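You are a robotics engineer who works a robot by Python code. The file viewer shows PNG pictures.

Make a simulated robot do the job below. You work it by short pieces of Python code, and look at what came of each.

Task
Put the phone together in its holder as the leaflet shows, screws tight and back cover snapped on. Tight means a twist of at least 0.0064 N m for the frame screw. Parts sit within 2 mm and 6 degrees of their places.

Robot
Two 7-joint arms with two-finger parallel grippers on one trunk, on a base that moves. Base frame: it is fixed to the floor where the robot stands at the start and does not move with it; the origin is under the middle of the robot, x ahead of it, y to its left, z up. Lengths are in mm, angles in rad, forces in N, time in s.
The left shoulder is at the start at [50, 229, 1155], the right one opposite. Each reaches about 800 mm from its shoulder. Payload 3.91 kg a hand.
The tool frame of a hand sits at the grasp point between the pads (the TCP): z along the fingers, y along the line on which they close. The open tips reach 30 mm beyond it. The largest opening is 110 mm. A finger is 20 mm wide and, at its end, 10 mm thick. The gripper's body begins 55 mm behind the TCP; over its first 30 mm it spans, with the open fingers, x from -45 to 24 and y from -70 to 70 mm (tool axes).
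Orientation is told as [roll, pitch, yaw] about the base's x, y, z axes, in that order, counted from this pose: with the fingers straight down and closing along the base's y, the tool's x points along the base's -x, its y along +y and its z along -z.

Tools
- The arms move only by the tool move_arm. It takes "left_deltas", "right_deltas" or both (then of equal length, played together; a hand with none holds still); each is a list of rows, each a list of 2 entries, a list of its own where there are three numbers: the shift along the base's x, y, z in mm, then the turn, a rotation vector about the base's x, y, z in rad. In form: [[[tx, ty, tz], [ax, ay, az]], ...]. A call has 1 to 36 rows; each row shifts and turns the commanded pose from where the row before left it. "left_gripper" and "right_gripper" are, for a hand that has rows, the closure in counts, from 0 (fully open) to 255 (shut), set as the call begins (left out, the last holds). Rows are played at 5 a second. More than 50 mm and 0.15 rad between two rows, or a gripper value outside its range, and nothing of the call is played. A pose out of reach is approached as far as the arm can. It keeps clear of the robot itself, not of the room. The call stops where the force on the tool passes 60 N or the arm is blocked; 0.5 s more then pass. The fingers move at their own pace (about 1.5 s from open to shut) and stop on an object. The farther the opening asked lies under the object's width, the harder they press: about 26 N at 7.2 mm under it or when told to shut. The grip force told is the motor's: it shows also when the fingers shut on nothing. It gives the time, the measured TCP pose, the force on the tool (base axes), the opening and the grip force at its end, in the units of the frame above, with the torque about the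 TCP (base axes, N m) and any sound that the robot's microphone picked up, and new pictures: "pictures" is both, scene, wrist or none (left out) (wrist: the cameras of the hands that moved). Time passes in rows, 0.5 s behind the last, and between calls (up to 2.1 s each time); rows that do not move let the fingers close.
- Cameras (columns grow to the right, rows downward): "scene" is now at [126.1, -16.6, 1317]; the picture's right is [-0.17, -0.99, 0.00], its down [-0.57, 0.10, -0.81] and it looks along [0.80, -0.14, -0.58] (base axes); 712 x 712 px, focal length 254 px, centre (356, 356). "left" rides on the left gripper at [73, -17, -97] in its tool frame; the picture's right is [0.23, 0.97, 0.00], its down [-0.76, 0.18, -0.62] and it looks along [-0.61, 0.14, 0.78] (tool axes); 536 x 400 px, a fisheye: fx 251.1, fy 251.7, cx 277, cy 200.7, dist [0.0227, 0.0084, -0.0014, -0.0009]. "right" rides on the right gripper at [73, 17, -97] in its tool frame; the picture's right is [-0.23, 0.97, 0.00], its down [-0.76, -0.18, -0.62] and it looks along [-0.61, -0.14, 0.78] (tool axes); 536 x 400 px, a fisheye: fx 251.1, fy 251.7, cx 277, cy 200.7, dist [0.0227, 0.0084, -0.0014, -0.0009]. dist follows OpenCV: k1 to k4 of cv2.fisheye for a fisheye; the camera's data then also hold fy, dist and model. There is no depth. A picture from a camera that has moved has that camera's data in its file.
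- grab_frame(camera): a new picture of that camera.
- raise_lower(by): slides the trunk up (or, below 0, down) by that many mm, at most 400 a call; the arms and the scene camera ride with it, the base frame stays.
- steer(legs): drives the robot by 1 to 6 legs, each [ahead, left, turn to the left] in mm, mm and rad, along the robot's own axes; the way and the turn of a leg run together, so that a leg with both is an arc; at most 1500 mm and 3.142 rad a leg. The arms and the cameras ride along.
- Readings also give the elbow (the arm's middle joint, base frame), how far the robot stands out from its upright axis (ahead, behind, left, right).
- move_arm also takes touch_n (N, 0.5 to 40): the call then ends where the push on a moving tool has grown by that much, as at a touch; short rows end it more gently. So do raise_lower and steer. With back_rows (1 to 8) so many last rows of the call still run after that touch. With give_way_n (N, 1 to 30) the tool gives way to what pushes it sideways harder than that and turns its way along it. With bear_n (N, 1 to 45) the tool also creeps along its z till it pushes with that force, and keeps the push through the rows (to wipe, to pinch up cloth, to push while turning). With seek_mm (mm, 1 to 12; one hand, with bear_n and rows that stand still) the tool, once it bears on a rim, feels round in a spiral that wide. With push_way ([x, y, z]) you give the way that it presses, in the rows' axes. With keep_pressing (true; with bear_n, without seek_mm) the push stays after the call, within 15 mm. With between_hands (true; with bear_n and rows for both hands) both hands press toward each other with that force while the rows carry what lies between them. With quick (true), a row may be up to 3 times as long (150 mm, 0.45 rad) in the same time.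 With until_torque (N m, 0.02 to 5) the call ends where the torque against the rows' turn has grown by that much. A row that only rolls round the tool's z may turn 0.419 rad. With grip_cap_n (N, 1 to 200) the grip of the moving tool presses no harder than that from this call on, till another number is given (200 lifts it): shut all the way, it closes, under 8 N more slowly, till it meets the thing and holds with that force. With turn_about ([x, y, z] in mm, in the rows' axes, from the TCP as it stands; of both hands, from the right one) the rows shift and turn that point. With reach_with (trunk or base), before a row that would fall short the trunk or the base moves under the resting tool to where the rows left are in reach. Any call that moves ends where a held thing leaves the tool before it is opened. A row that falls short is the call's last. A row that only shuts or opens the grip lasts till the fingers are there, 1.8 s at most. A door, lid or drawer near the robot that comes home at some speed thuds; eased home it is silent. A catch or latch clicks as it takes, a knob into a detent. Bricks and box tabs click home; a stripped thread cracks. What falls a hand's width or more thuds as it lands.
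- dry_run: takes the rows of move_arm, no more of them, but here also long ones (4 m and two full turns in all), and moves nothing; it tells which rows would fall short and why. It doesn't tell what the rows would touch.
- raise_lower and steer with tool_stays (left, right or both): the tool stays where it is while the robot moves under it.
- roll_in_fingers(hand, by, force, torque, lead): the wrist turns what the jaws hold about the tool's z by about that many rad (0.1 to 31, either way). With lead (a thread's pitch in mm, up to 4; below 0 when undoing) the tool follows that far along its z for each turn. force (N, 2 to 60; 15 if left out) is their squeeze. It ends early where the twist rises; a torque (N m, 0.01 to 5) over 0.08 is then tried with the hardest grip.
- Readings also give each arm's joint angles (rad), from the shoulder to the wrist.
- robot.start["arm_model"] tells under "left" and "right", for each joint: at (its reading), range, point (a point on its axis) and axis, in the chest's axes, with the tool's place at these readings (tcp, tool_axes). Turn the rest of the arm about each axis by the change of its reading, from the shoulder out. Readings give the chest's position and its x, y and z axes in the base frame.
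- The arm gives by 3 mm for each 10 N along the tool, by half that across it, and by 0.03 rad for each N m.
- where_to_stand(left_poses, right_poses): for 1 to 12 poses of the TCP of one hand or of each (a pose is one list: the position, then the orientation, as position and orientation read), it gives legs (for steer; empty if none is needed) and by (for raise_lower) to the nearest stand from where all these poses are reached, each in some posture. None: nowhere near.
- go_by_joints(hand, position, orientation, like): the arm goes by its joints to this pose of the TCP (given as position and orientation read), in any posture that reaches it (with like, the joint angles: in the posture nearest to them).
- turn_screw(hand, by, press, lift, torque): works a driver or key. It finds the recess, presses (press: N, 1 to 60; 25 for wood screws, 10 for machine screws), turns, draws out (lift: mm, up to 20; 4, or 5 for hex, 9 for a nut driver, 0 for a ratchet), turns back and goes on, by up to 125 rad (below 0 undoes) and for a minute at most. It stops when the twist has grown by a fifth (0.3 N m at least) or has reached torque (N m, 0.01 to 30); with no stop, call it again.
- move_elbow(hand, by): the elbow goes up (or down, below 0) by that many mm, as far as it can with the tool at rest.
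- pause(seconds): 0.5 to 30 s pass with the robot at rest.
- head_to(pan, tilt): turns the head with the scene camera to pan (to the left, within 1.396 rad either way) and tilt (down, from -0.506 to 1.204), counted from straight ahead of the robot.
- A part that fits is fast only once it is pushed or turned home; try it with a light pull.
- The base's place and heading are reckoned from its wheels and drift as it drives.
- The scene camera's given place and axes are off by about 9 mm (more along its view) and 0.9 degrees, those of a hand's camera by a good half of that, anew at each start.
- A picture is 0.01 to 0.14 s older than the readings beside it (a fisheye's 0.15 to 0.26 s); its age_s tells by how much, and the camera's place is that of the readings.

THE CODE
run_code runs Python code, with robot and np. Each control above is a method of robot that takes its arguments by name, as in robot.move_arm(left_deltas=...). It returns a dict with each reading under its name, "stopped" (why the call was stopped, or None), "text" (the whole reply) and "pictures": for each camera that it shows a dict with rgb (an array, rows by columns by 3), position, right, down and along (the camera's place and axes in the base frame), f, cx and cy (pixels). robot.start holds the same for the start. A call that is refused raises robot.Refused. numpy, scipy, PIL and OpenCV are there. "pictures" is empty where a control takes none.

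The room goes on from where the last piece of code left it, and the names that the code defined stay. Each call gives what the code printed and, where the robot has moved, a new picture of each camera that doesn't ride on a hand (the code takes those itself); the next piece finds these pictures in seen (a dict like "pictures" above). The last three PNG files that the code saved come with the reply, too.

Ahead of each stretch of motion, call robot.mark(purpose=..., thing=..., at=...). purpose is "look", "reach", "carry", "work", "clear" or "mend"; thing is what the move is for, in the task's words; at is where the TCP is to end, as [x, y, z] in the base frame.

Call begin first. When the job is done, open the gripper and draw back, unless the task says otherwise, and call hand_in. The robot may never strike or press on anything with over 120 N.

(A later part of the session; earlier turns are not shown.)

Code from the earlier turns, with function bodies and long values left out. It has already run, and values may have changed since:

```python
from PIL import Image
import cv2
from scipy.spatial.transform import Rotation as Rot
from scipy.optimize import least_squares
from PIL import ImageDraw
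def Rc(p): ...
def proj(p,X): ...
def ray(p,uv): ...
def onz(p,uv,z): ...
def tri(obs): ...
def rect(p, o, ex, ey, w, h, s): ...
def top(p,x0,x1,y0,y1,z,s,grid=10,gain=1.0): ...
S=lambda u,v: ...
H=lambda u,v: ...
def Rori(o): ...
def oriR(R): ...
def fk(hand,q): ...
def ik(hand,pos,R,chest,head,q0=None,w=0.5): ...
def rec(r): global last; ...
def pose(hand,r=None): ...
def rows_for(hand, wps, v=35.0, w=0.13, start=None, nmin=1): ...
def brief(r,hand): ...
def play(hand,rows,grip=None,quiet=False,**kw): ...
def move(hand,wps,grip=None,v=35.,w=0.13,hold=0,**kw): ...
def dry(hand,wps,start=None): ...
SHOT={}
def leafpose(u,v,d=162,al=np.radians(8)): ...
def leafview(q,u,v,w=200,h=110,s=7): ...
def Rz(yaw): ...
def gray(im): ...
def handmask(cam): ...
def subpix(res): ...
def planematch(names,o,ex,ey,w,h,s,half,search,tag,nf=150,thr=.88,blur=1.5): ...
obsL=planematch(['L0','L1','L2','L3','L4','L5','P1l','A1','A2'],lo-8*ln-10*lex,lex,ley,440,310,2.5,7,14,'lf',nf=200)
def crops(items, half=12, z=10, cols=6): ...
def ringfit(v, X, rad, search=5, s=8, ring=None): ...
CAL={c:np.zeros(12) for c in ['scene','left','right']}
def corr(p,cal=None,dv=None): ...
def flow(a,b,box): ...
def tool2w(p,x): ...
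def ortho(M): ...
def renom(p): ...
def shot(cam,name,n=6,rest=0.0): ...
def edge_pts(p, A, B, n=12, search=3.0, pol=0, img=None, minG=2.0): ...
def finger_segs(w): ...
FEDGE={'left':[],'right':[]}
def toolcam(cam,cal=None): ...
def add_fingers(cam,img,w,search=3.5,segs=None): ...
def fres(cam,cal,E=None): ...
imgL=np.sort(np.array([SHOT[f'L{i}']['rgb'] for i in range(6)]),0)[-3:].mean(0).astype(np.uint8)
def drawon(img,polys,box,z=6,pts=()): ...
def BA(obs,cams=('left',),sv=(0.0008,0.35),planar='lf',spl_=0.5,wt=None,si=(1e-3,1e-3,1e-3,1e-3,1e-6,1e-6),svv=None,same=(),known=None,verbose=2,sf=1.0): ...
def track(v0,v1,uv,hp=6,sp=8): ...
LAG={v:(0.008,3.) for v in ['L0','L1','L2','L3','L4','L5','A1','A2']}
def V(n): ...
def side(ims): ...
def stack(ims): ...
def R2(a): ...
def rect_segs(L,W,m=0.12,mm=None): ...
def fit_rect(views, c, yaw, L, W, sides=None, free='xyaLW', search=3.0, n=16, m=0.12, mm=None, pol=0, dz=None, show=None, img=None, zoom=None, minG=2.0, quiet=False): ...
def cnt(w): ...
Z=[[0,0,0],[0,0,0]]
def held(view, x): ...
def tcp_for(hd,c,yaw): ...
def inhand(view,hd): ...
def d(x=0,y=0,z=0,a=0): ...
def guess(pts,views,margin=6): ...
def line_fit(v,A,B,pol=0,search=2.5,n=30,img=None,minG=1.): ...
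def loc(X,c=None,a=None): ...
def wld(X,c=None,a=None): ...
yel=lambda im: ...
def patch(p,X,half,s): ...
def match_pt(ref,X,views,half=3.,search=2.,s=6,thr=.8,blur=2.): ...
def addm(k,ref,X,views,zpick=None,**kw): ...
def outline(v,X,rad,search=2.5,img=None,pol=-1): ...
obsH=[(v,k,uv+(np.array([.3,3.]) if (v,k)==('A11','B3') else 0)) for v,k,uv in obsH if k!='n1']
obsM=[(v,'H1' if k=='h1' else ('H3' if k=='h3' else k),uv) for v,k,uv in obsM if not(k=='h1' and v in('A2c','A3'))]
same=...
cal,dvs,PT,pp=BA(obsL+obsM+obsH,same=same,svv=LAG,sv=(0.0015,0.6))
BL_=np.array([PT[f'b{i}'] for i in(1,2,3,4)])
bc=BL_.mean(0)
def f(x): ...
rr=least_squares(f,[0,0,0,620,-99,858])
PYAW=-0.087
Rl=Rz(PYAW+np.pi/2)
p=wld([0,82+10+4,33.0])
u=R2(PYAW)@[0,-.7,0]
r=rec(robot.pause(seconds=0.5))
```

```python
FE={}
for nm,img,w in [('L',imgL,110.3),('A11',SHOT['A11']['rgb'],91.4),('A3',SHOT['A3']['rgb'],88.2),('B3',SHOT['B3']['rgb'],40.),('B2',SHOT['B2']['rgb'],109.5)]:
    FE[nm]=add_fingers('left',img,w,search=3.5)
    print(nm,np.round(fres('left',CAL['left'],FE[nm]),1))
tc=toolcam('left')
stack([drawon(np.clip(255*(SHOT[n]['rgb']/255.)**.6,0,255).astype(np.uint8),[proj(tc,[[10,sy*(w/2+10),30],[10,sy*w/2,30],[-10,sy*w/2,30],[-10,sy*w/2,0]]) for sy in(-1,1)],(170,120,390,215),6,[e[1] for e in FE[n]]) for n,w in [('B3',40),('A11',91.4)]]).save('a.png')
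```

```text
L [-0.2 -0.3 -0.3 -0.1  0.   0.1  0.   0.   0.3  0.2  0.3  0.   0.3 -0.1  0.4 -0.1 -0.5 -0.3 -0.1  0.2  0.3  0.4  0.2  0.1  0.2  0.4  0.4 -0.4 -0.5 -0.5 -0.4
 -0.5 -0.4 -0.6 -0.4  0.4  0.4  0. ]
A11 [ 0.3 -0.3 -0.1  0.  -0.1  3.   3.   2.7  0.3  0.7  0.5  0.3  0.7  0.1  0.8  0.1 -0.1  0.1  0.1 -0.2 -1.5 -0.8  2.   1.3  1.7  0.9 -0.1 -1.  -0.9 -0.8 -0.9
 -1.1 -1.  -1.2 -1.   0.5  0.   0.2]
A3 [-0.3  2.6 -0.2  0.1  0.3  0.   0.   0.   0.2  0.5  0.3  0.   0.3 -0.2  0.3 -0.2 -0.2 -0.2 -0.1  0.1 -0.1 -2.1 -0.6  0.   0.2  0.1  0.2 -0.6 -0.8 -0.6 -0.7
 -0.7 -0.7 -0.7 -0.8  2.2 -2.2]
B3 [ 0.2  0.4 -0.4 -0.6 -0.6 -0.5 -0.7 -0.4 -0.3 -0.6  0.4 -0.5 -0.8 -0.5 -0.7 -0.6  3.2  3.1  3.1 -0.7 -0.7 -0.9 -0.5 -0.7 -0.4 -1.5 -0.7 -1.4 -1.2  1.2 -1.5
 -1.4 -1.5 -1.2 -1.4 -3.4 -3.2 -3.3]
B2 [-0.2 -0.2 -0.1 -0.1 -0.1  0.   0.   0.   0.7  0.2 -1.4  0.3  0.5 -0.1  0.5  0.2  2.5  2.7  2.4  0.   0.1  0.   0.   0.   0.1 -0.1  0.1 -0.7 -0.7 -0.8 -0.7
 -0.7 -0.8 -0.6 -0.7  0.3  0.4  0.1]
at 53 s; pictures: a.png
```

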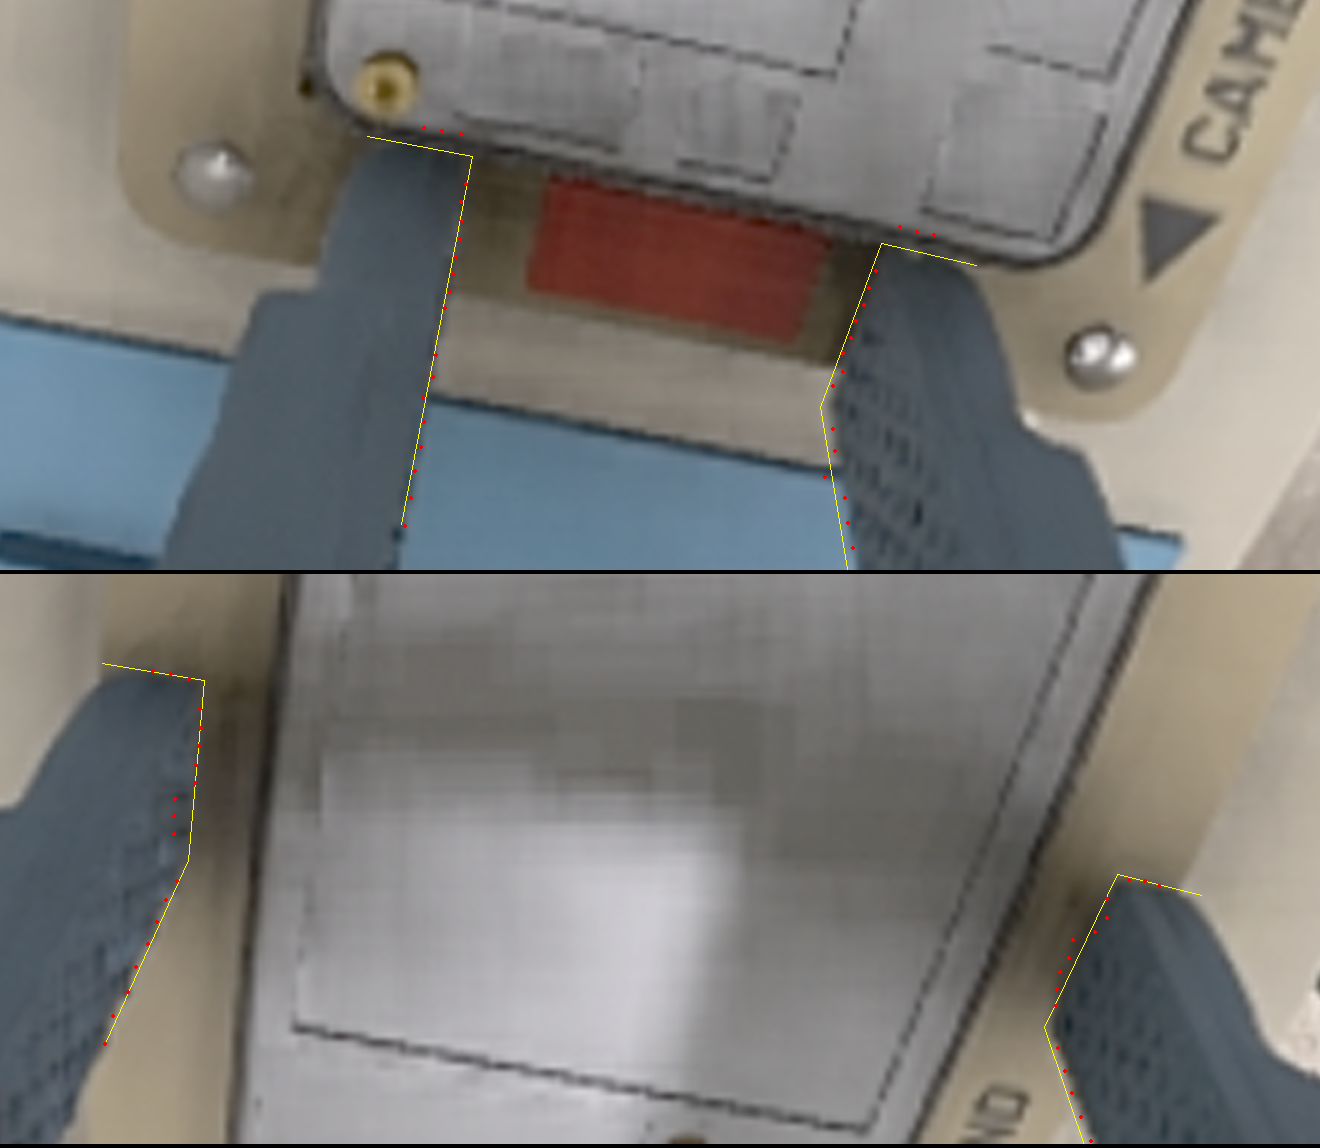

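```python
u=R2(PYAW)@[0,1.,0]
r=play('left',[d(z=2.5),d(*(2*u)),d(*(2*u)),d(z=-1.7),d(z=-1.6)]+[Z]*3)
shot('left','B5',6)
top(V('B5'),555,680,-90,5,858,7,grid=10).save('b.png')
if r['left_force'][2]<1.5:
    r=play('left',[d(*(-.6*u))]*12,touch_n=3)
    r=rec(robot.pause(seconds=0.5)); brief(r,'left')
    shot('left','B6',6)
    side([top(V(n),555,680,-90,5,858,7,grid=10) for n in('B5','B6')]).save('b.png')
```

```text
t=54.2 left pos [626.3, 1.0, 886.6] ori [0.0, -0.007, 1.487] F [-0.7, 1.3, 4.9] w 39.9 g 0.5 stopped: None
    ["left joints allow a turn about the tool's z of: [2.793, -3.142]"]
at 54 s; pictures: scene, b.png
```

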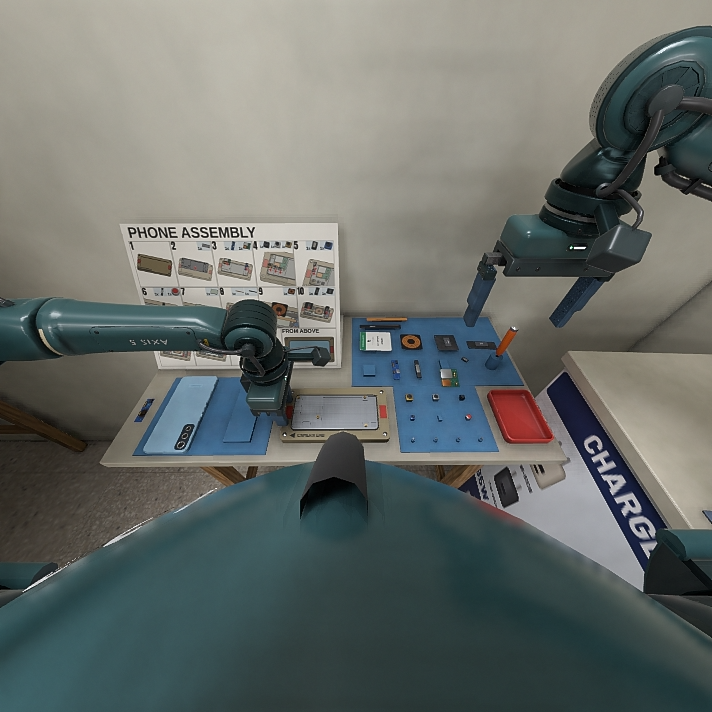

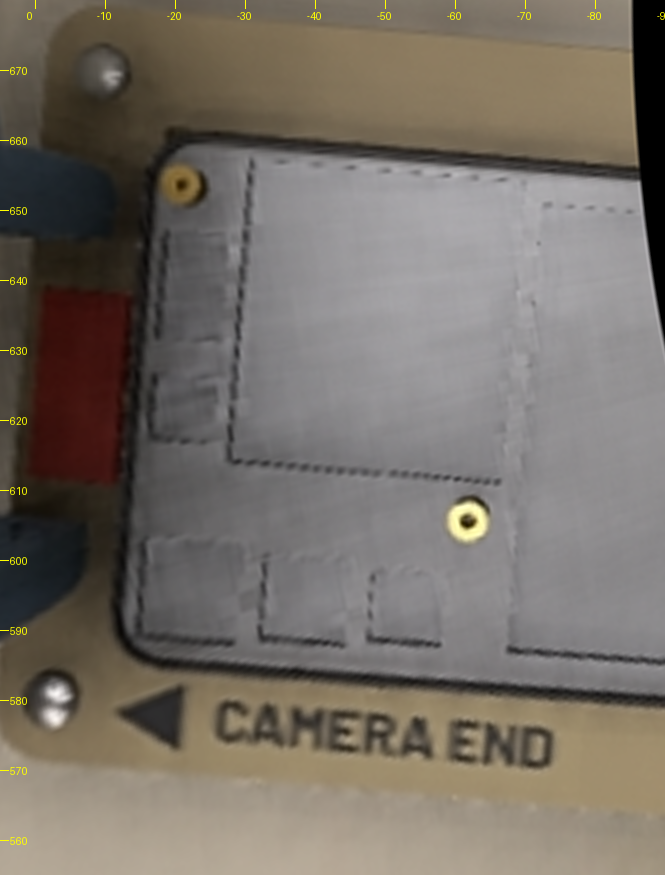

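```python
r=play('left',[d(z=2.4),Z]+[d(*(-.6*u))]*0+[Z])
if abs(r['left_force'][2])<1.5:
    r=play('left',[d(*(-1.5*u))]*2+[d(*(-.5*u))]*12,touch_n=3)
    r=rec(robot.pause(seconds=0.5)); brief(r,'left')
    shot('left','B6',6)
    side([top(V(n),555,680,-90,5,858,7,grid=10) for n in('B5','B6')]).save('b.png')
```

```text
t=54.9 left pos [626.2, 0.2, 887.3] ori [0.0, -0.007, 1.487] F [-0.3, 0.0, 0.3] w 40.1 g 0.1 stopped: None
    ["left joints allow a turn about the tool's z of: [2.793, -3.142]"]
t=58.1 left pos [625.9, -6.4, 886.5] ori [0.0, -0.009, 1.487] F [-0.3, 0.3, -0.2] w 40.1 g 0.0 stopped: stopped in row 13 (left hand): the force on the tool changed by as much as was asked; the commanded pose now lies on the row's line, as far along as the tool got
    ["left joints allow a turn about the tool's z of: [2.793, -3.142]", "stopped in row 13 (left hand): the force on the tool changed by as much as was asked; the commanded pose now lies on the row's line, as far along as the tool got"]
t=58.6 left pos [625.9, -6.3, 886.5] ori [0.0, -0.009, 1.487] F [-0.4, 0.4, -0.1] w 40.1 g 0.2 stopped: None
at 59 s; pictures: scene, b.png
```

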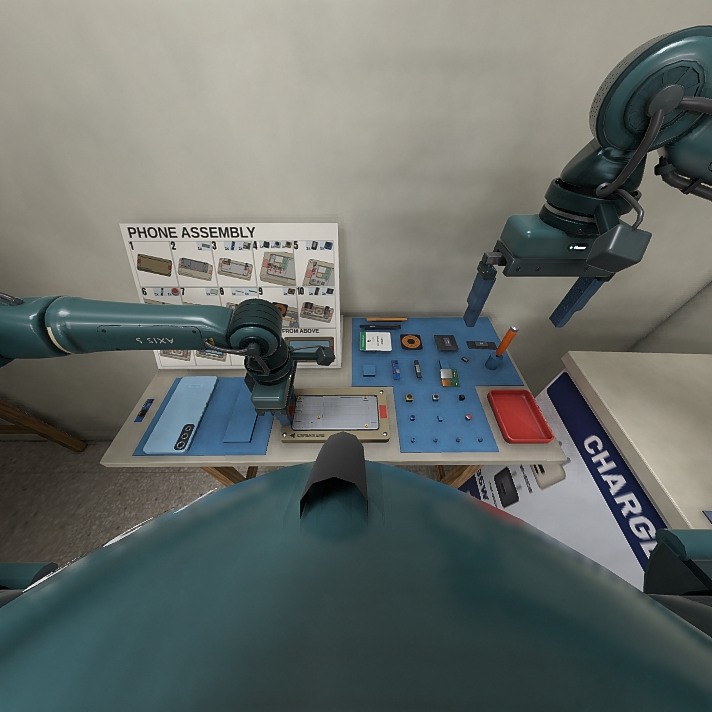

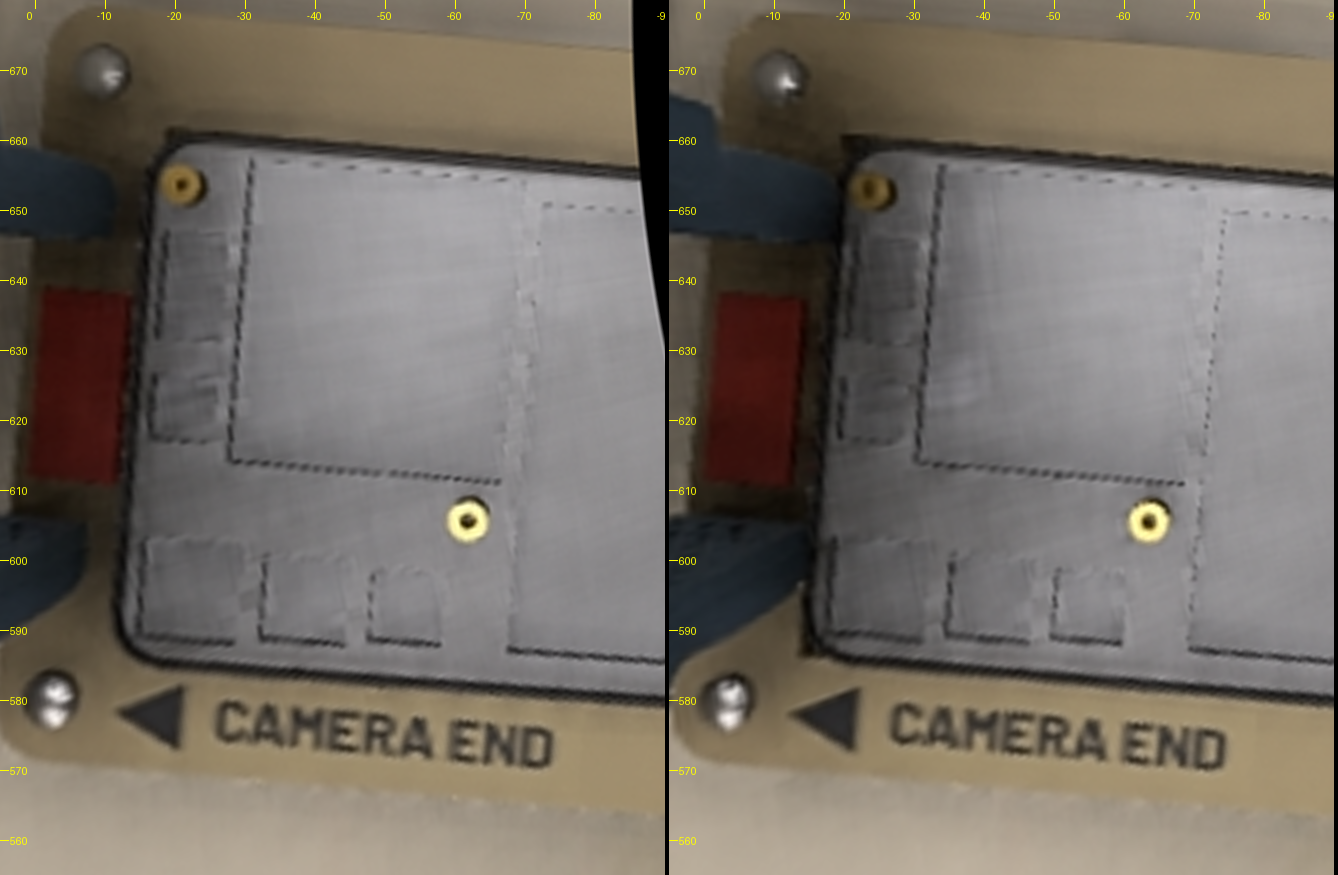

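```python
robot.mark(purpose='clear',thing='frame',at=[630,25,910])
p0,_=pose('left')
move('left',[(p0+[.3,3,2],Rl,3),([630,25,910],Rl,10)],grip=cnt(92),hold=4)
shot('left','B7',8)
top(V('B7'),555,680,-90,20,858,8,grid=10).save('b.png')
o2=[]
for k in['l1','l3','tr','tx1','tx2']:
    o2+=[(v,k,uv) for v,uv in match_pt('B2',PT[k],['B5','B6','B7'],half={'l':3,'t':5}[k[0]],thr=.7) if v!='B2']
for k in['H1','H4']:
    o2+=[(v,k,outline(v,PT[k],4.1,3)) for v in['B5','B6','B7']]
o2+=[('B5',k,ringfit('B5',PT[k],3.2,search=2)) for k in['B3','B4']]
o2+=[(v,'F'+k[1],ringfit(v,PT[k]+[0,-1,-2],3.2,search=2)) for k in['B3','B4'] for v in['B6','B7']]
crops(o2,half=9,z=7,cols=11).save('a.png')
```

```text
t=60.7 left pos [630.5, 24.7, 910.8] ori [-0.001, 0.003, 1.488] F [0.3, -0.3, 0.3] w 91.5 g 0.0 stopped: None
    ["left joints allow a turn about the tool's z of: [2.793, -3.142]"]
at 61 s; pictures: scene, b.png, a.png
```

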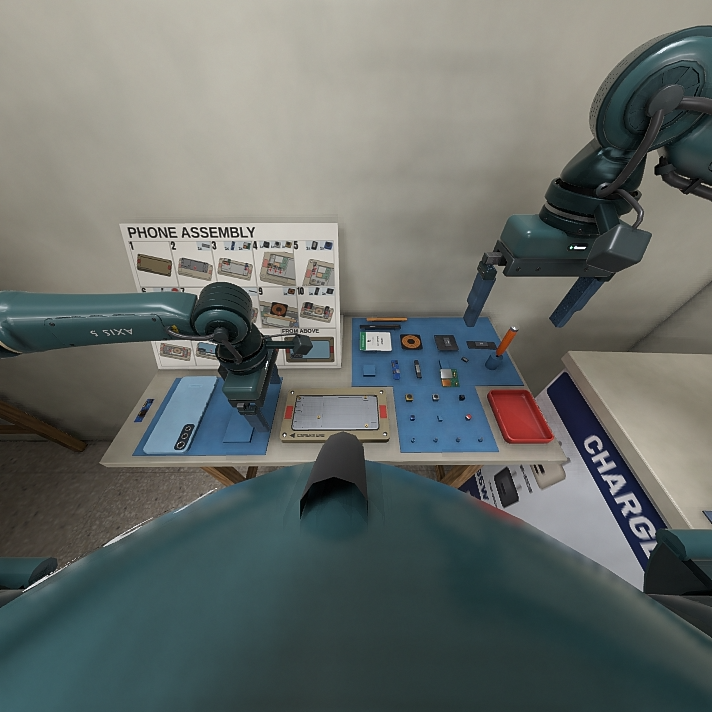

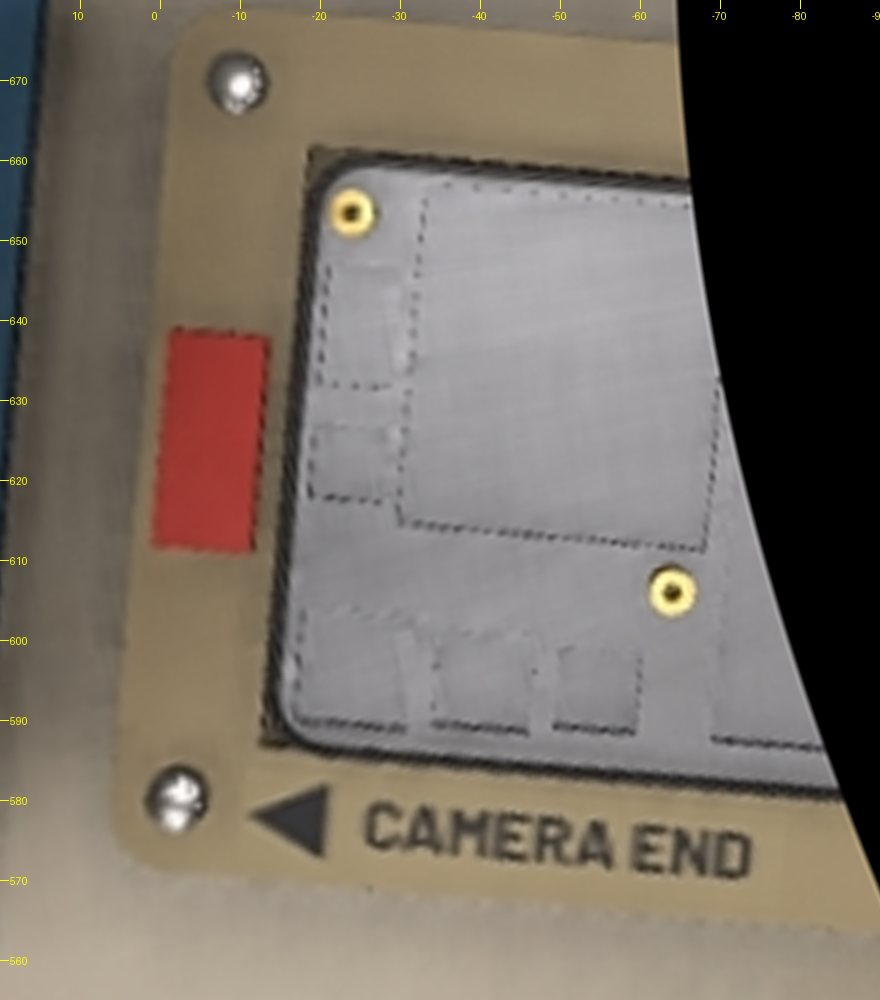

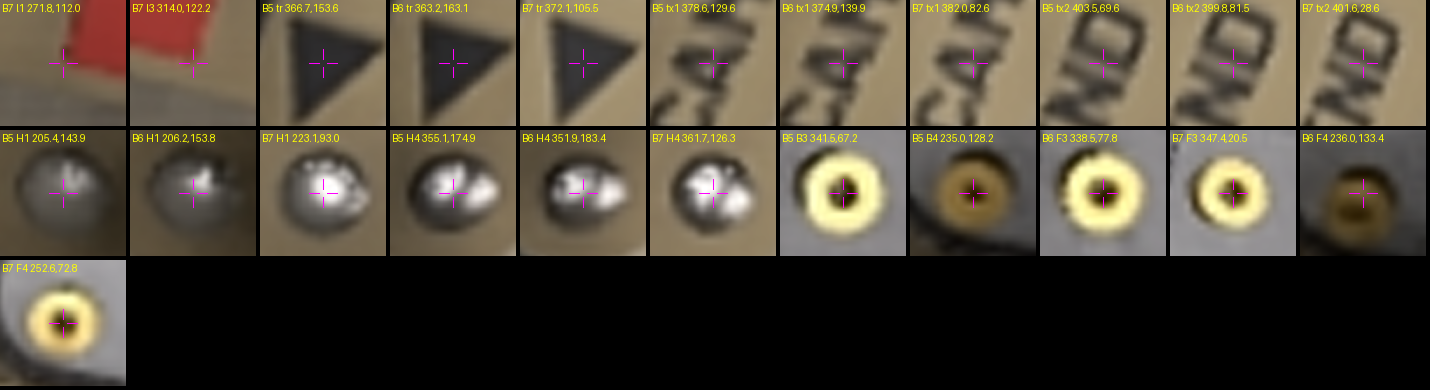

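```python
o2=[(v,k,uv+(np.array([-1.,2.7]) if (v,k)==('B6','F4') else 0)) for v,k,uv in o2]
obsH+=o2
FSH=np.array([0,0,-2.5])
def fres(cam,cal,E=None):
    E=FEDGE[cam] if E is None else E
    if not E: return np.zeros(0)
    return ((proj(toolcam(cam,cal),np.array([e[0] for e in E])+FSH)-np.array([e[1] for e in E]))*np.array([e[2] for e in E])).sum(1)
FEDGE['left']=FE['L']+FE['B3'][2:10]+FE['B3'][19:24]
DV={}
cal,dvs,PT,pp=BA(obsL+obsM+obsH,same=same,svv=LAG,sv=(0.0015,0.6),sf=1.5,known=[('tr',2,856.7,.4)])
CAL['left']=cal['left']; DV=dict(dvs)
```

```text
cost 147 prior 71
left rot mrad [ 6.42  7.34 -1.18] t [-2.62  0.99 -2.61] sd [1.88 1.8  1.58] [0.32 0.36 0.38] finger rms 0.4337138684959941
A1 22 med/max err 0.09 0.21 lf177 [3.17 2.09 5.42] [-1.31 -0.13 -0.42]
A11 8 med/max err 0.09 0.24 B3 [-0.37  0.24  0.4 ] [ 0.51  0.22 -0.44]
A2 4 med/max err 0.26 0.34 lf201 [-1.9   2.34 -2.45] [1.74 0.33 2.01]
A2c 9 med/max err 0.19 0.27 b3 [ 0.54 -0.48 -0.41] [-0.34 -0.83 -0.63]
A3 8 med/max err 0.14 0.22 l1 [0.02 0.27 0.  ] [-0.29  0.33  0.15]
A5 2 med/max err 0.07 0.08 p2 [ 0.21 -0.19  0.01] [-0.21 -0.05 -0.32]
A6 5 med/max err 0.09 0.16 p3 [0.08 0.33 0.64] [ 0.64  0.11 -0.3 ]
A8 5 med/max err 0.10 0.11 p3 [-0.01  0.64  0.02] [ 0.5   0.11 -0.12]
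B1 12 med/max err 0.13 0.33 B3 [-0.81 -0.2  -1.49] [-0.84  0.3   1.42]
B2 9 med/max err 0.09 0.16 tx2 [ 0.31 -0.3  -0.63] [-0.49 -0.48 -0.08]
B5 7 med/max err 0.06 0.24 H1 [0.64 0.16 0.52] [ 0.35 -0.61 -0.12]
B6 7 med/max err 0.06 0.13 H4 [ 0.16 -0.23 -0.01] [-0.27 -0.06 -0.46]
B7 9 med/max err 0.07 0.17 l3 [ 0.15 -0.06  0.61] [ 0.16 -0.1  -0.06]
L0 130 med/max err 0.09 0.31 lf193 [38.52  7.86 13.4 ] [-2.05 10.45 -1.15]
L1 101 med/max err 0.07 0.22 lf28 [-4.27 -1.45 -0.23] [-0.37  0.6   0.05]
L2 95 med/max err 0.06 0.24 lf158 [-3.76 -0.13 -0.71] [ 1.65 -1.44 -1.18]
L3 103 med/max err 0.08 0.37 lf163 [-3.54  0.99  0.11] [ 0.84  1.27 -0.43]
L4 85 med/max err 0.07 0.30 lf56 [-2.66 -2.5  -1.93] [ 1.18  0.2  -1.21]
L5 54 med/max err 0.06 0.24 lf186 [-1.86 -2.39 -1.72] [-0.22 -0.79 -1.48]
P1l 159 med/max err 0.10 9.35 lf199 [-0.49 -0.07 -0.34] [ 0.05 -0.29  0.19]
B1 [ 642.68 -157.91  864.21] [0.73 0.63 4.96]
B2 [ 580.83 -152.7   861.43] [0.75 0.46 2.07]
B3 [606.22 -63.04 863.15] [0.28 0.32 0.51]
B4 [653.28 -23.08 863.49] [0.28 0.39 0.7 ]
F3 [606.37 -64.25 862.18] [0.41 0.33 1.16]
F4 [653.4  -24.41 861.61] [0.29 0.44 1.06]
H1 [670.29  -9.28 857.71] [0.26 0.3  0.44]
H3 [ 563.29 -186.72  857.67] [0.46 0.4  0.46]
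H4 [578.81  -1.66 857.68] [0.31 0.34 0.45]
b1 [701.67 108.4  859.17] [0.36 0.4  0.74]
b2 [696.55  46.71 859.17] [0.31 0.4  0.74]
b3 [607.33  72.42 859.18] [0.53 0.36 0.74]
b4 [567.5  119.48 859.18] [0.67 0.45 0.75]
c1 [608.47 181.22 854.87] [0.63 0.62 0.94]
c2 [594.06 182.5  854.87] [0.66 0.64 0.95]
c3 [577.64 183.88 854.87] [0.72 0.65 0.95]
l1 [638.87  -0.55 857.59] [0.25 0.3  0.47]
l3 [611.3    1.86 857.63] [0.28 0.34 0.48]
m1 [722.64  18.14 842.8 ] [0.32 0.53 0.94]
m3 [569.64 271.78 842.8 ] [0.83 0.95 0.95]
m4 [742.8  256.91 842.8 ] [0.73 0.91 0.96]
p2 [ 648.57 -183.93  856.65] [0.39 0.39 0.37]
p3 [ 571.35 -177.88  856.65] [0.43 0.39 0.37]
r1 [ 623.43 -184.96  857.59] [0.39 0.39 0.49]
r2 [ 595.74 -182.81  857.59] [0.41 0.39 0.49]
t1 [564.9  323.77 842.67] [1.19 1.66 1.48]
tr [575.9  -16.9  856.65] [0.3  0.35 0.34]
tx1 [573.91 -33.32 856.65] [0.31 0.33 0.36]
tx2 [570.99 -70.24 856.64] [0.33 0.33 0.36]
at 61 s; pictures: none, as the robot has not moved
```

```python
xo=fit_rect(['A2c','A3'],[641.5,82.5,856.5],-.087,164,76,sides={'A2c':['+x','+y','-x','-y'],'A3':['+x','+y','-y']},pol=-1,search=2,free='xyzaLW')
xo=fit_rect(['A2c','A3'],[641.5,82.5,856.3],-.087,164,76,sides={'A2c':['+x','+y','-x','-y'],'A3':['+x','+y','-y']},pol=-1,search=2,free='xyaLW')
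ZB=3.0
BOSS={i:(PT[f'b{i}']-[xo[0],xo[1],859.18-ZB])@R2(xo[3]+np.pi/2) for i in(1,2,3,4)}
print(BOSS)
def relcam(p,c,R):
    # the view expressed in a part's own frame (centre c, axes R)
    q=dict(p); q['position']=R.T@(p['position']-c); q['right'],q['down'],q['along']=(R.T@Rc(p)).T; return q
def framepose(v,bs,c0,yaw0,tilt=0.):
    p=V(v)
    def RR(x): return R2(x[3])@Rot.from_rotvec([tilt,0,0]).as_matrix()
    f=lambda x:np.concatenate([proj(p,x[:3]+RR(x)@BOSS[i])-uv for i,uv in bs.items()]+[[(x[2]-c0[2])*.1]])
    x=least_squares(f,[*c0,yaw0]).x; return x,RR(x),f(x)
FV={}
allobs=obsM+obsH
for v,pre,c0,yaw0,tilt in [('A2c','b',[641.5,82.5,856.2],1.484,0),('A3','b',[641.5,82.5,856.2],1.484,0),('A11','B',[617,-98,859.7],-.087,.011),('B1','B',[617,-98,859.7],-.087,.011),('B2','B',[617,-98,859.7],-.087,.011),('B5','B',[617,-98,859.7],-.087,.011),('B6','F',[617,-99,858.7],-.087,0),('B7','F',[617,-99,858.7],-.087,0)]:
    bs={int(k[1]):uv for vv,k,uv in allobs if vv==v and k[0]==pre and len(k)==2}
    x,R,e=framepose(v,bs,c0,yaw0,tilt); print(v,x[:3],round(x[3],4),np.round(e,2)); FV[v]=relcam(V(v),x[:3],R)
def enh(I,k=3,sig=25):
    a=np.array(I).astype(np.float32); m=cv2.GaussianBlur(a,(0,0),sig); return Image.fromarray(np.clip((a-m)*k+140,0,255).astype(np.uint8))
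def ftop(p,x0,x1,y0,y1,z,s,grid=5,k=0):
    I=top(p,x0,x1,y0,y1,z,s,grid=0)
    if k: I=enh(I,k)
    dd=ImageDraw.Draw(I)
    for x in np.arange(np.ceil(x0/grid)*grid,x1,grid):
        v=(x1-x)*s; dd.line([(0,v),(8,v)],fill=(255,0,0)); dd.text((10,v-5),f'{x:.0f}',fill=(255,255,0))
    for y in np.arange(np.ceil(y0/grid)*grid,y1,grid):
        u_=(y1-y)*s; dd.line([(u_,0),(u_,8)],fill=(255,0,0)); dd.text((u_-8,10),f'{y:.0f}',fill=(255,255,0))
    return I
side([ftop(FV[v],-40,40,20,85,0,11,k=3) for v in('B7','B6')]).save('a.png')
side([ftop(FV[v],-40,40,-85,-20,0,11,k=3) for v in('A3','A11')]).save('b.png')
ftop(FV['B1'],-40,40,-85,85,0,8.4,k=2).save('c.png')
```

```text
rect c [640.01  82.36 853.4 ] yaw -0.0837 L 168.20 W 78.24 med res 0.10 [('A2c', '+x', 16), ('A2c', '+y', 16), ('A2c', '-x', 16), ('A2c', '-y', 16), ('A3', '+x', 16), ('A3', '+y', 16), ('A3', '-y', 15)]
rect c [641.28  82.64 856.3 ] yaw -0.0837 L 165.36 W 76.68 med res 0.15 [('A2c', '+x', 16), ('A2c', '+y', 16), ('A2c', '-x', 16), ('A2c', '-y', 16), ('A3', '+x', 16), ('A3', '+y', 16), ('A3', '-y', 15)]
{1: array([ 30.72, -58.02,   2.99]), 2: array([-31.18, -58.09,   2.99]), 3: array([-13.02,  32.98,   3.  ]), 4: array([30.54, 76.6 ,  3.  ])}
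A2c [641.22  82.66 856.06] 1.4864 [ 0.1  -0.04 -0.11 -0.1  -0.06  0.25  0.07 -0.1  -0.01]
A3 [641.32  82.63 856.3 ] 1.4873 [-0.11 -0.    0.1   0.11  0.03 -0.14  0.01]
A11 [616.75 -97.36 860.1 ] -0.0769 [-0.14 -0.03  0.02  0.16  0.11 -0.14  0.04]
B1 [616.76 -97.47 860.61] -0.0793 [-0.03  0.25 -0.11 -0.37 -0.01  0.12  0.12  0.01  0.09]
B2 [616.61 -96.97 859.98] -0.0803 [ 0.   -0.   -0.    0.    0.03]
B5 [616.46 -96.91 859.65] -0.083 [ 0.   -0.   -0.    0.   -0.01]
B6 [616.38 -98.15 858.72] -0.086 [-0.  0.  0. -0.  0.]
B7 [616.5  -98.22 858.92] -0.0841 [-0.    0.    0.   -0.    0.02]
at 61 s; pictures: a.png, b.png, c.png
```

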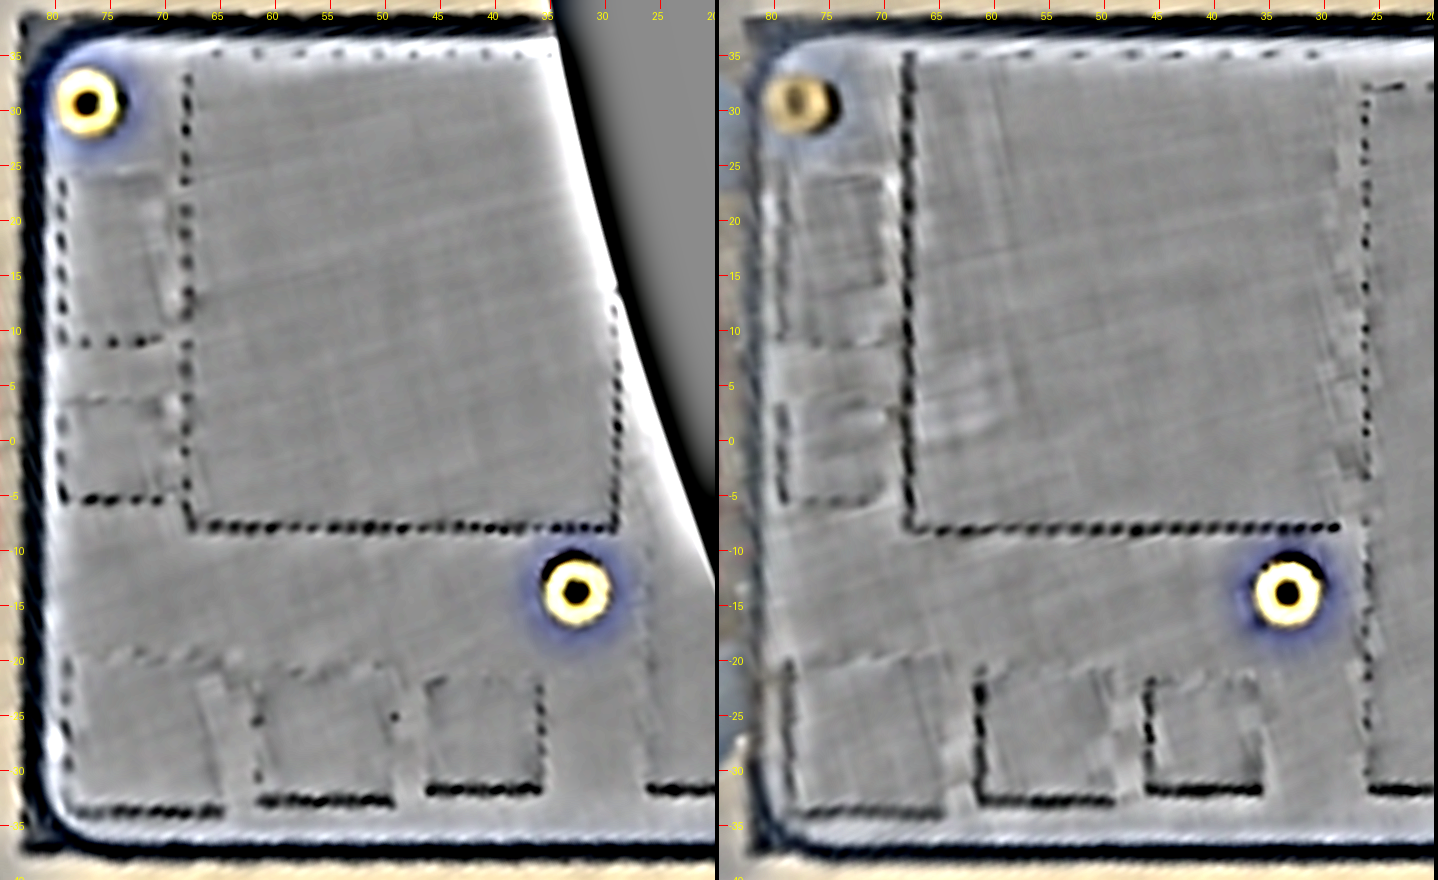

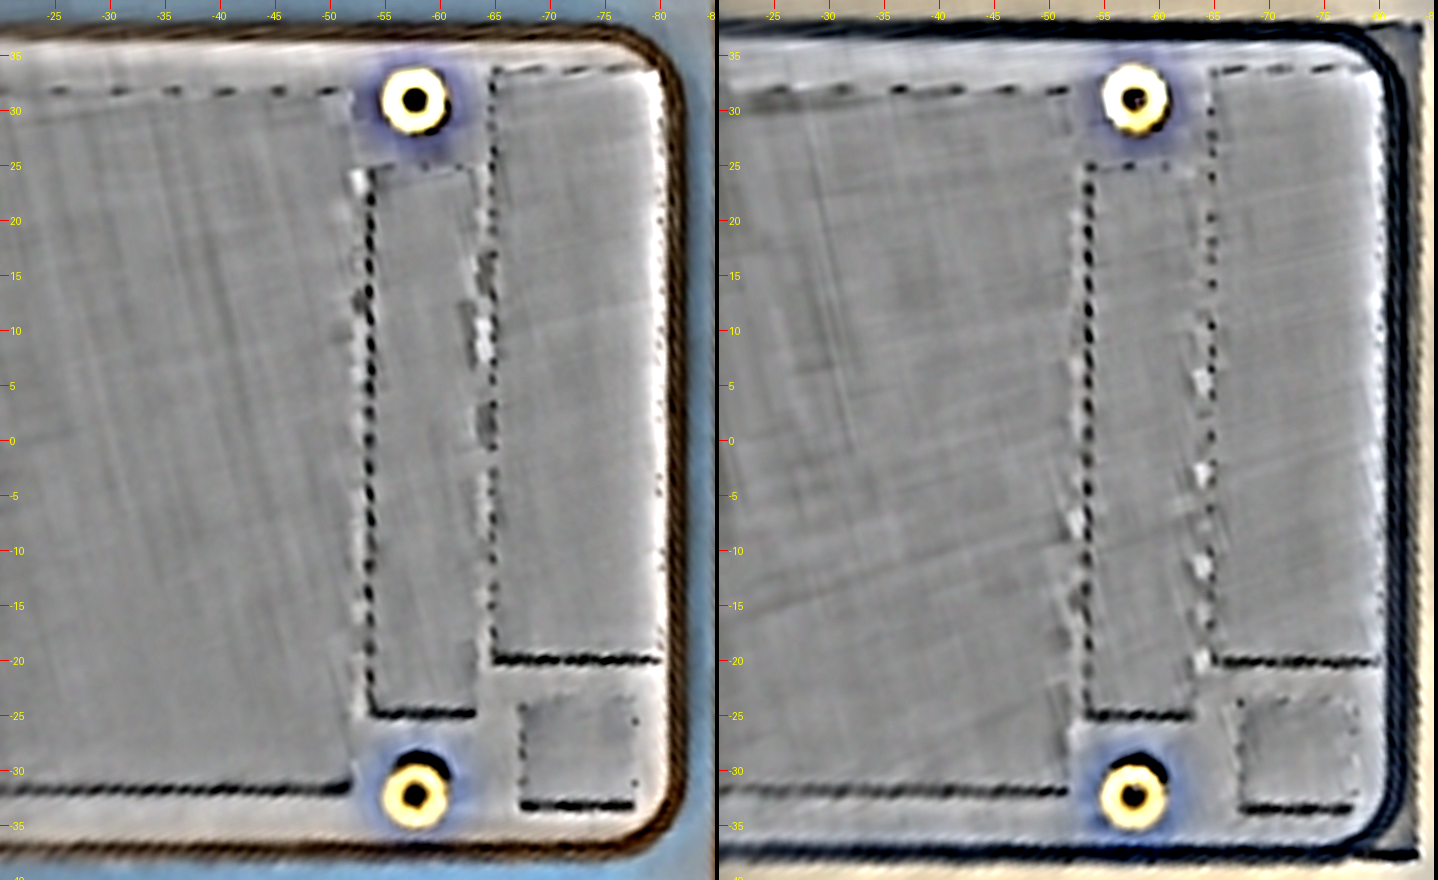

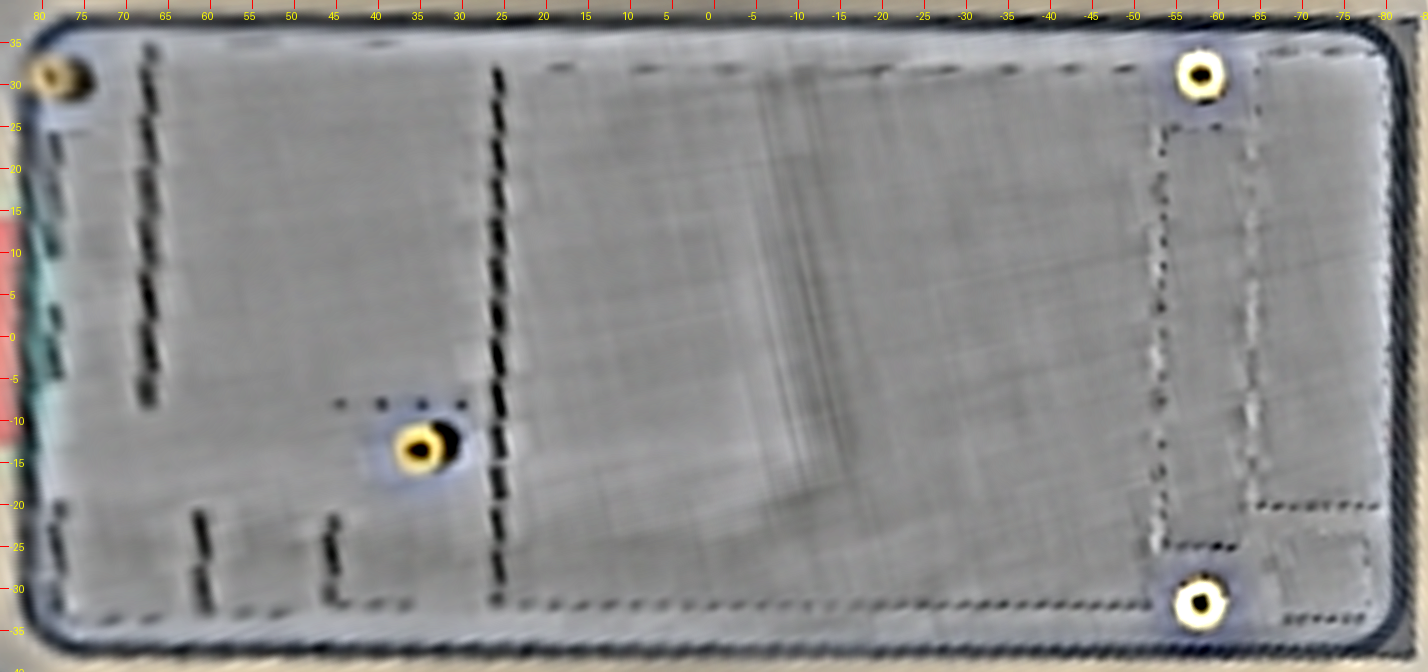

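```python
SEAT={'main':(13.6,48.4,43.0,39.2),'ear':(16.6,74.7,15.4,9.4),'fcam':(-0.9,74.7,9.3,9.3),'gold':(-26.7,71.8,14.4,14.4),'silver':(-26.7,55.3,12.4,12.4),'black':(-26.7,41.0,10.4,10.4),
 'batt':(0,-13.0,63.8,78.4),'spk':(0,-58.4,50,9.6),'sub':(6.9,-72.4,53.8,15.2),'motor':(-28.2,-72.6,10.4,10.4)}
FC=np.array([616.45,-98.2,858.75]); FYAW=-0.085
def resample(rows,n):
    # same path in n rows (piecewise linear in the row index)
    if len(rows)==n: return rows
    return rows+[Z]*(n-len(rows))
def both(wl,wr,gl=None,gr=None,vl=25,vr=25,hold=4,**kw):
    a=rows_for('left',wl,vl); b=rows_for('right',wr,vr); n=max(len(a),len(b))+hold
    k=dict(left_deltas=resample(a,n),right_deltas=resample(b,n))
    if gl is not None: k['left_gripper']=gl
    if gr is not None: k['right_gripper']=gr
    r=rec(robot.move_arm(**k,**kw)); brief(r,'left'); brief(r,'right'); return r
robot.mark(purpose='reach',thing='main board',at=[715,-300,925])
both([([650,205,935],Rz(np.pi-.087))],[([715,-300,925],Rz(-.087),18)],gr=cnt(110))
shot('left','C0',6); q=shot('right','R1',10)
top(q,615,830,-470,-180,848,4.8,grid=20).save('a.png')
Image.fromarray(q['rgb']).rotate(180).resize((1072,800),Image.LANCZOS).save('b.png')
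```

```text
t=64.2 left pos [649.4, 205.2, 934.5] ori [-0.004, 0.002, 3.052] F [-0.5, -0.2, 0.4] w 91.5 g 0.0 stopped: None
    ["left joints allow a turn about the tool's z of: [3.665, -2.094]", "right joints allow a turn about the tool's z of: [5.061, -0.873]"]
t=64.2 right pos [714.2, -300.7, 925.3] ori [-0.001, 0.0, -0.09] F [-0.4, -0.2, 0.0] w 109.7 g 0.1 stopped: None
    ["left joints allow a turn about the tool's z of: [3.665, -2.094]", "right joints allow a turn about the tool's z of: [5.061, -0.873]"]
at 64 s; pictures: scene, a.png, b.png
```

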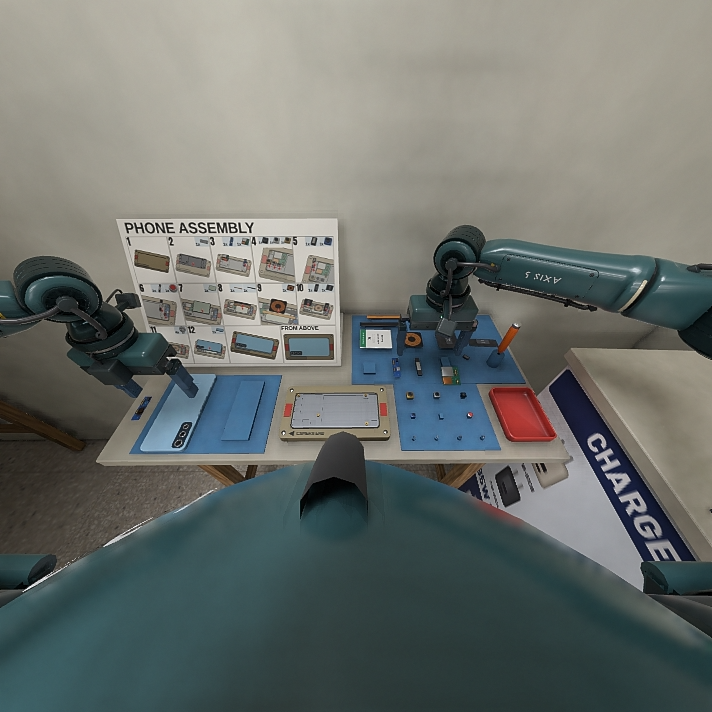

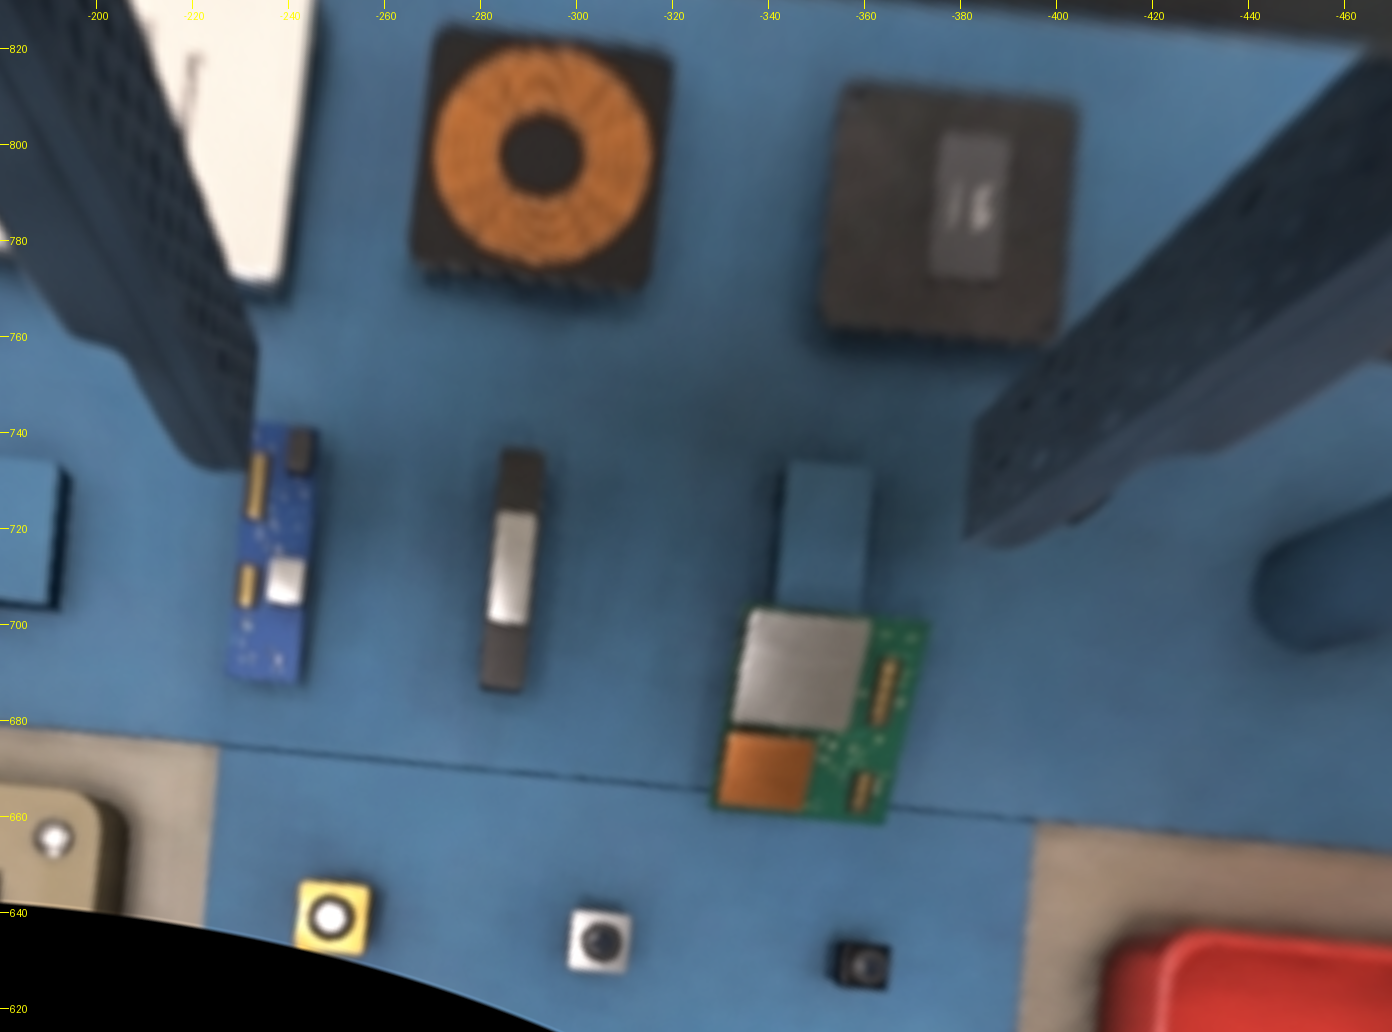

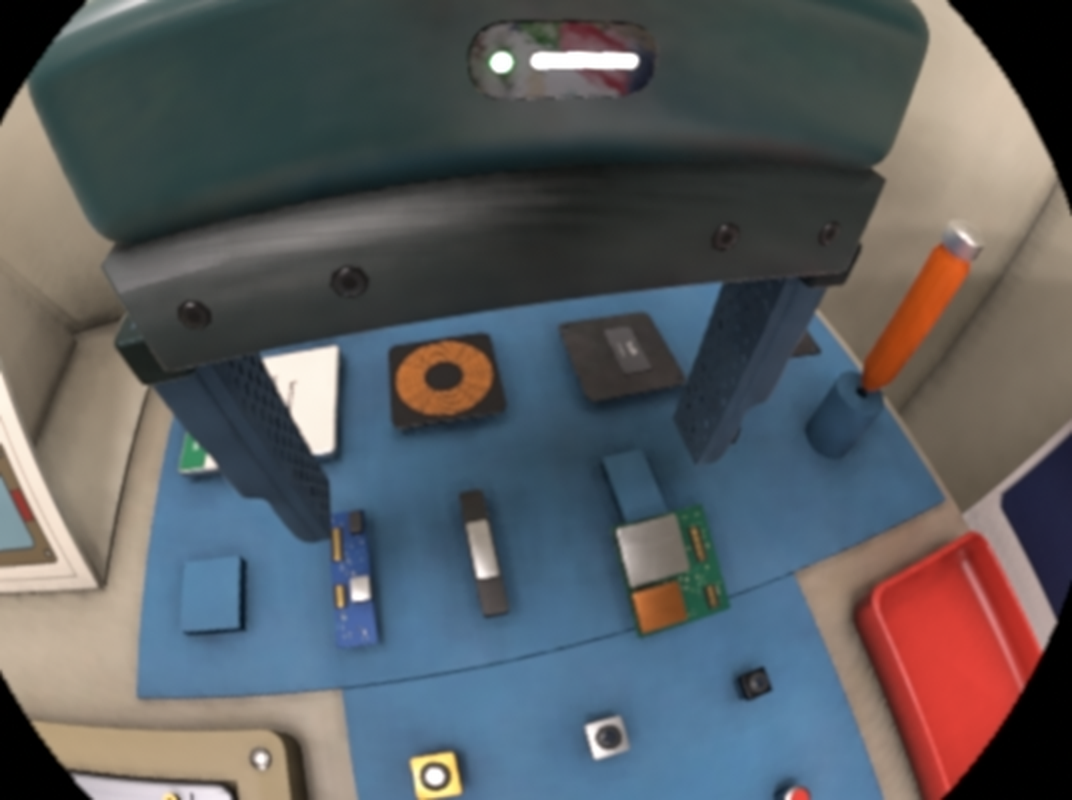

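```python
def add_fingers(cam,img,w,search=3.5,segs=None,pol=None,im=None):
    p=toolcam(cam); p['rgb']=img; out=[]
    for k,(A,B) in enumerate(finger_segs(w)):
        if segs is not None and k not in segs: continue
        for t,uv,nr in edge_pts(p,np.array(A)+FSH,np.array(B)+FSH,n=3 if k%3==2 else 8,search=search,img=im): out.append((np.array(A)+t*(np.array(B)-A),uv,nr))
    return out
CAL['right'][:6]=[-.01,-.003,0,-.5,2.8,-2]
imgR=np.max([SHOT[n]['rgb'] for n in['P0r','P1r','R1']],0)
for it in range(2):
    FEDGE['right']=add_fingers('right',imgR,109.7,search=6 if it==0 else 3)
    rr=least_squares(lambda x:np.r_[fres('right',np.r_[x,np.zeros(6)])/.3,x/np.array([.006]*3+[4]*3)],CAL['right'][:6],x_scale=[.006]*3+[4]*3,loss='soft_l1'); CAL['right'][:6]=rr.x
print(rr.x[:3]*1000,rr.x[3:],np.round(fres('right',CAL['right']),1))
tc=toolcam('right')
drawon(imgR,[proj(tc,np.array([[10,sy*65,30],[10,sy*55,30],[-10,sy*55,30],[-10,sy*55,0]])+FSH) for sy in(-1,1)],(150,120,410,250),5.5,[e[1] for e in FEDGE['right']]).save('a.png')
stack([side([top(V(n),600,780,-420,-120,846,2.35,grid=20) for n in ns]) for ns in(['R1','P1r'],['P1l','P1s'])]).save('b.png')
```

```text
[15.94  2.38 -9.97] [-0.85  6.29 -0.59] [ 0.1 -0.  -0.1 -0.2 -0.  -0.2 -0.2 -0.1  0.6  0.6  0.5  0.5  0.4  0.3 -0.1 -0.1 -0.8 -0.6 -0.5  0.3  0.2  0.2  0.2 -0.   0.1  0.1  0.1 -0.5 -0.5 -0.4 -0.4
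 -0.1 -0.1 -0.  -0.   0.7  0.6  0.3]
at 64 s; pictures: a.png, b.png
```

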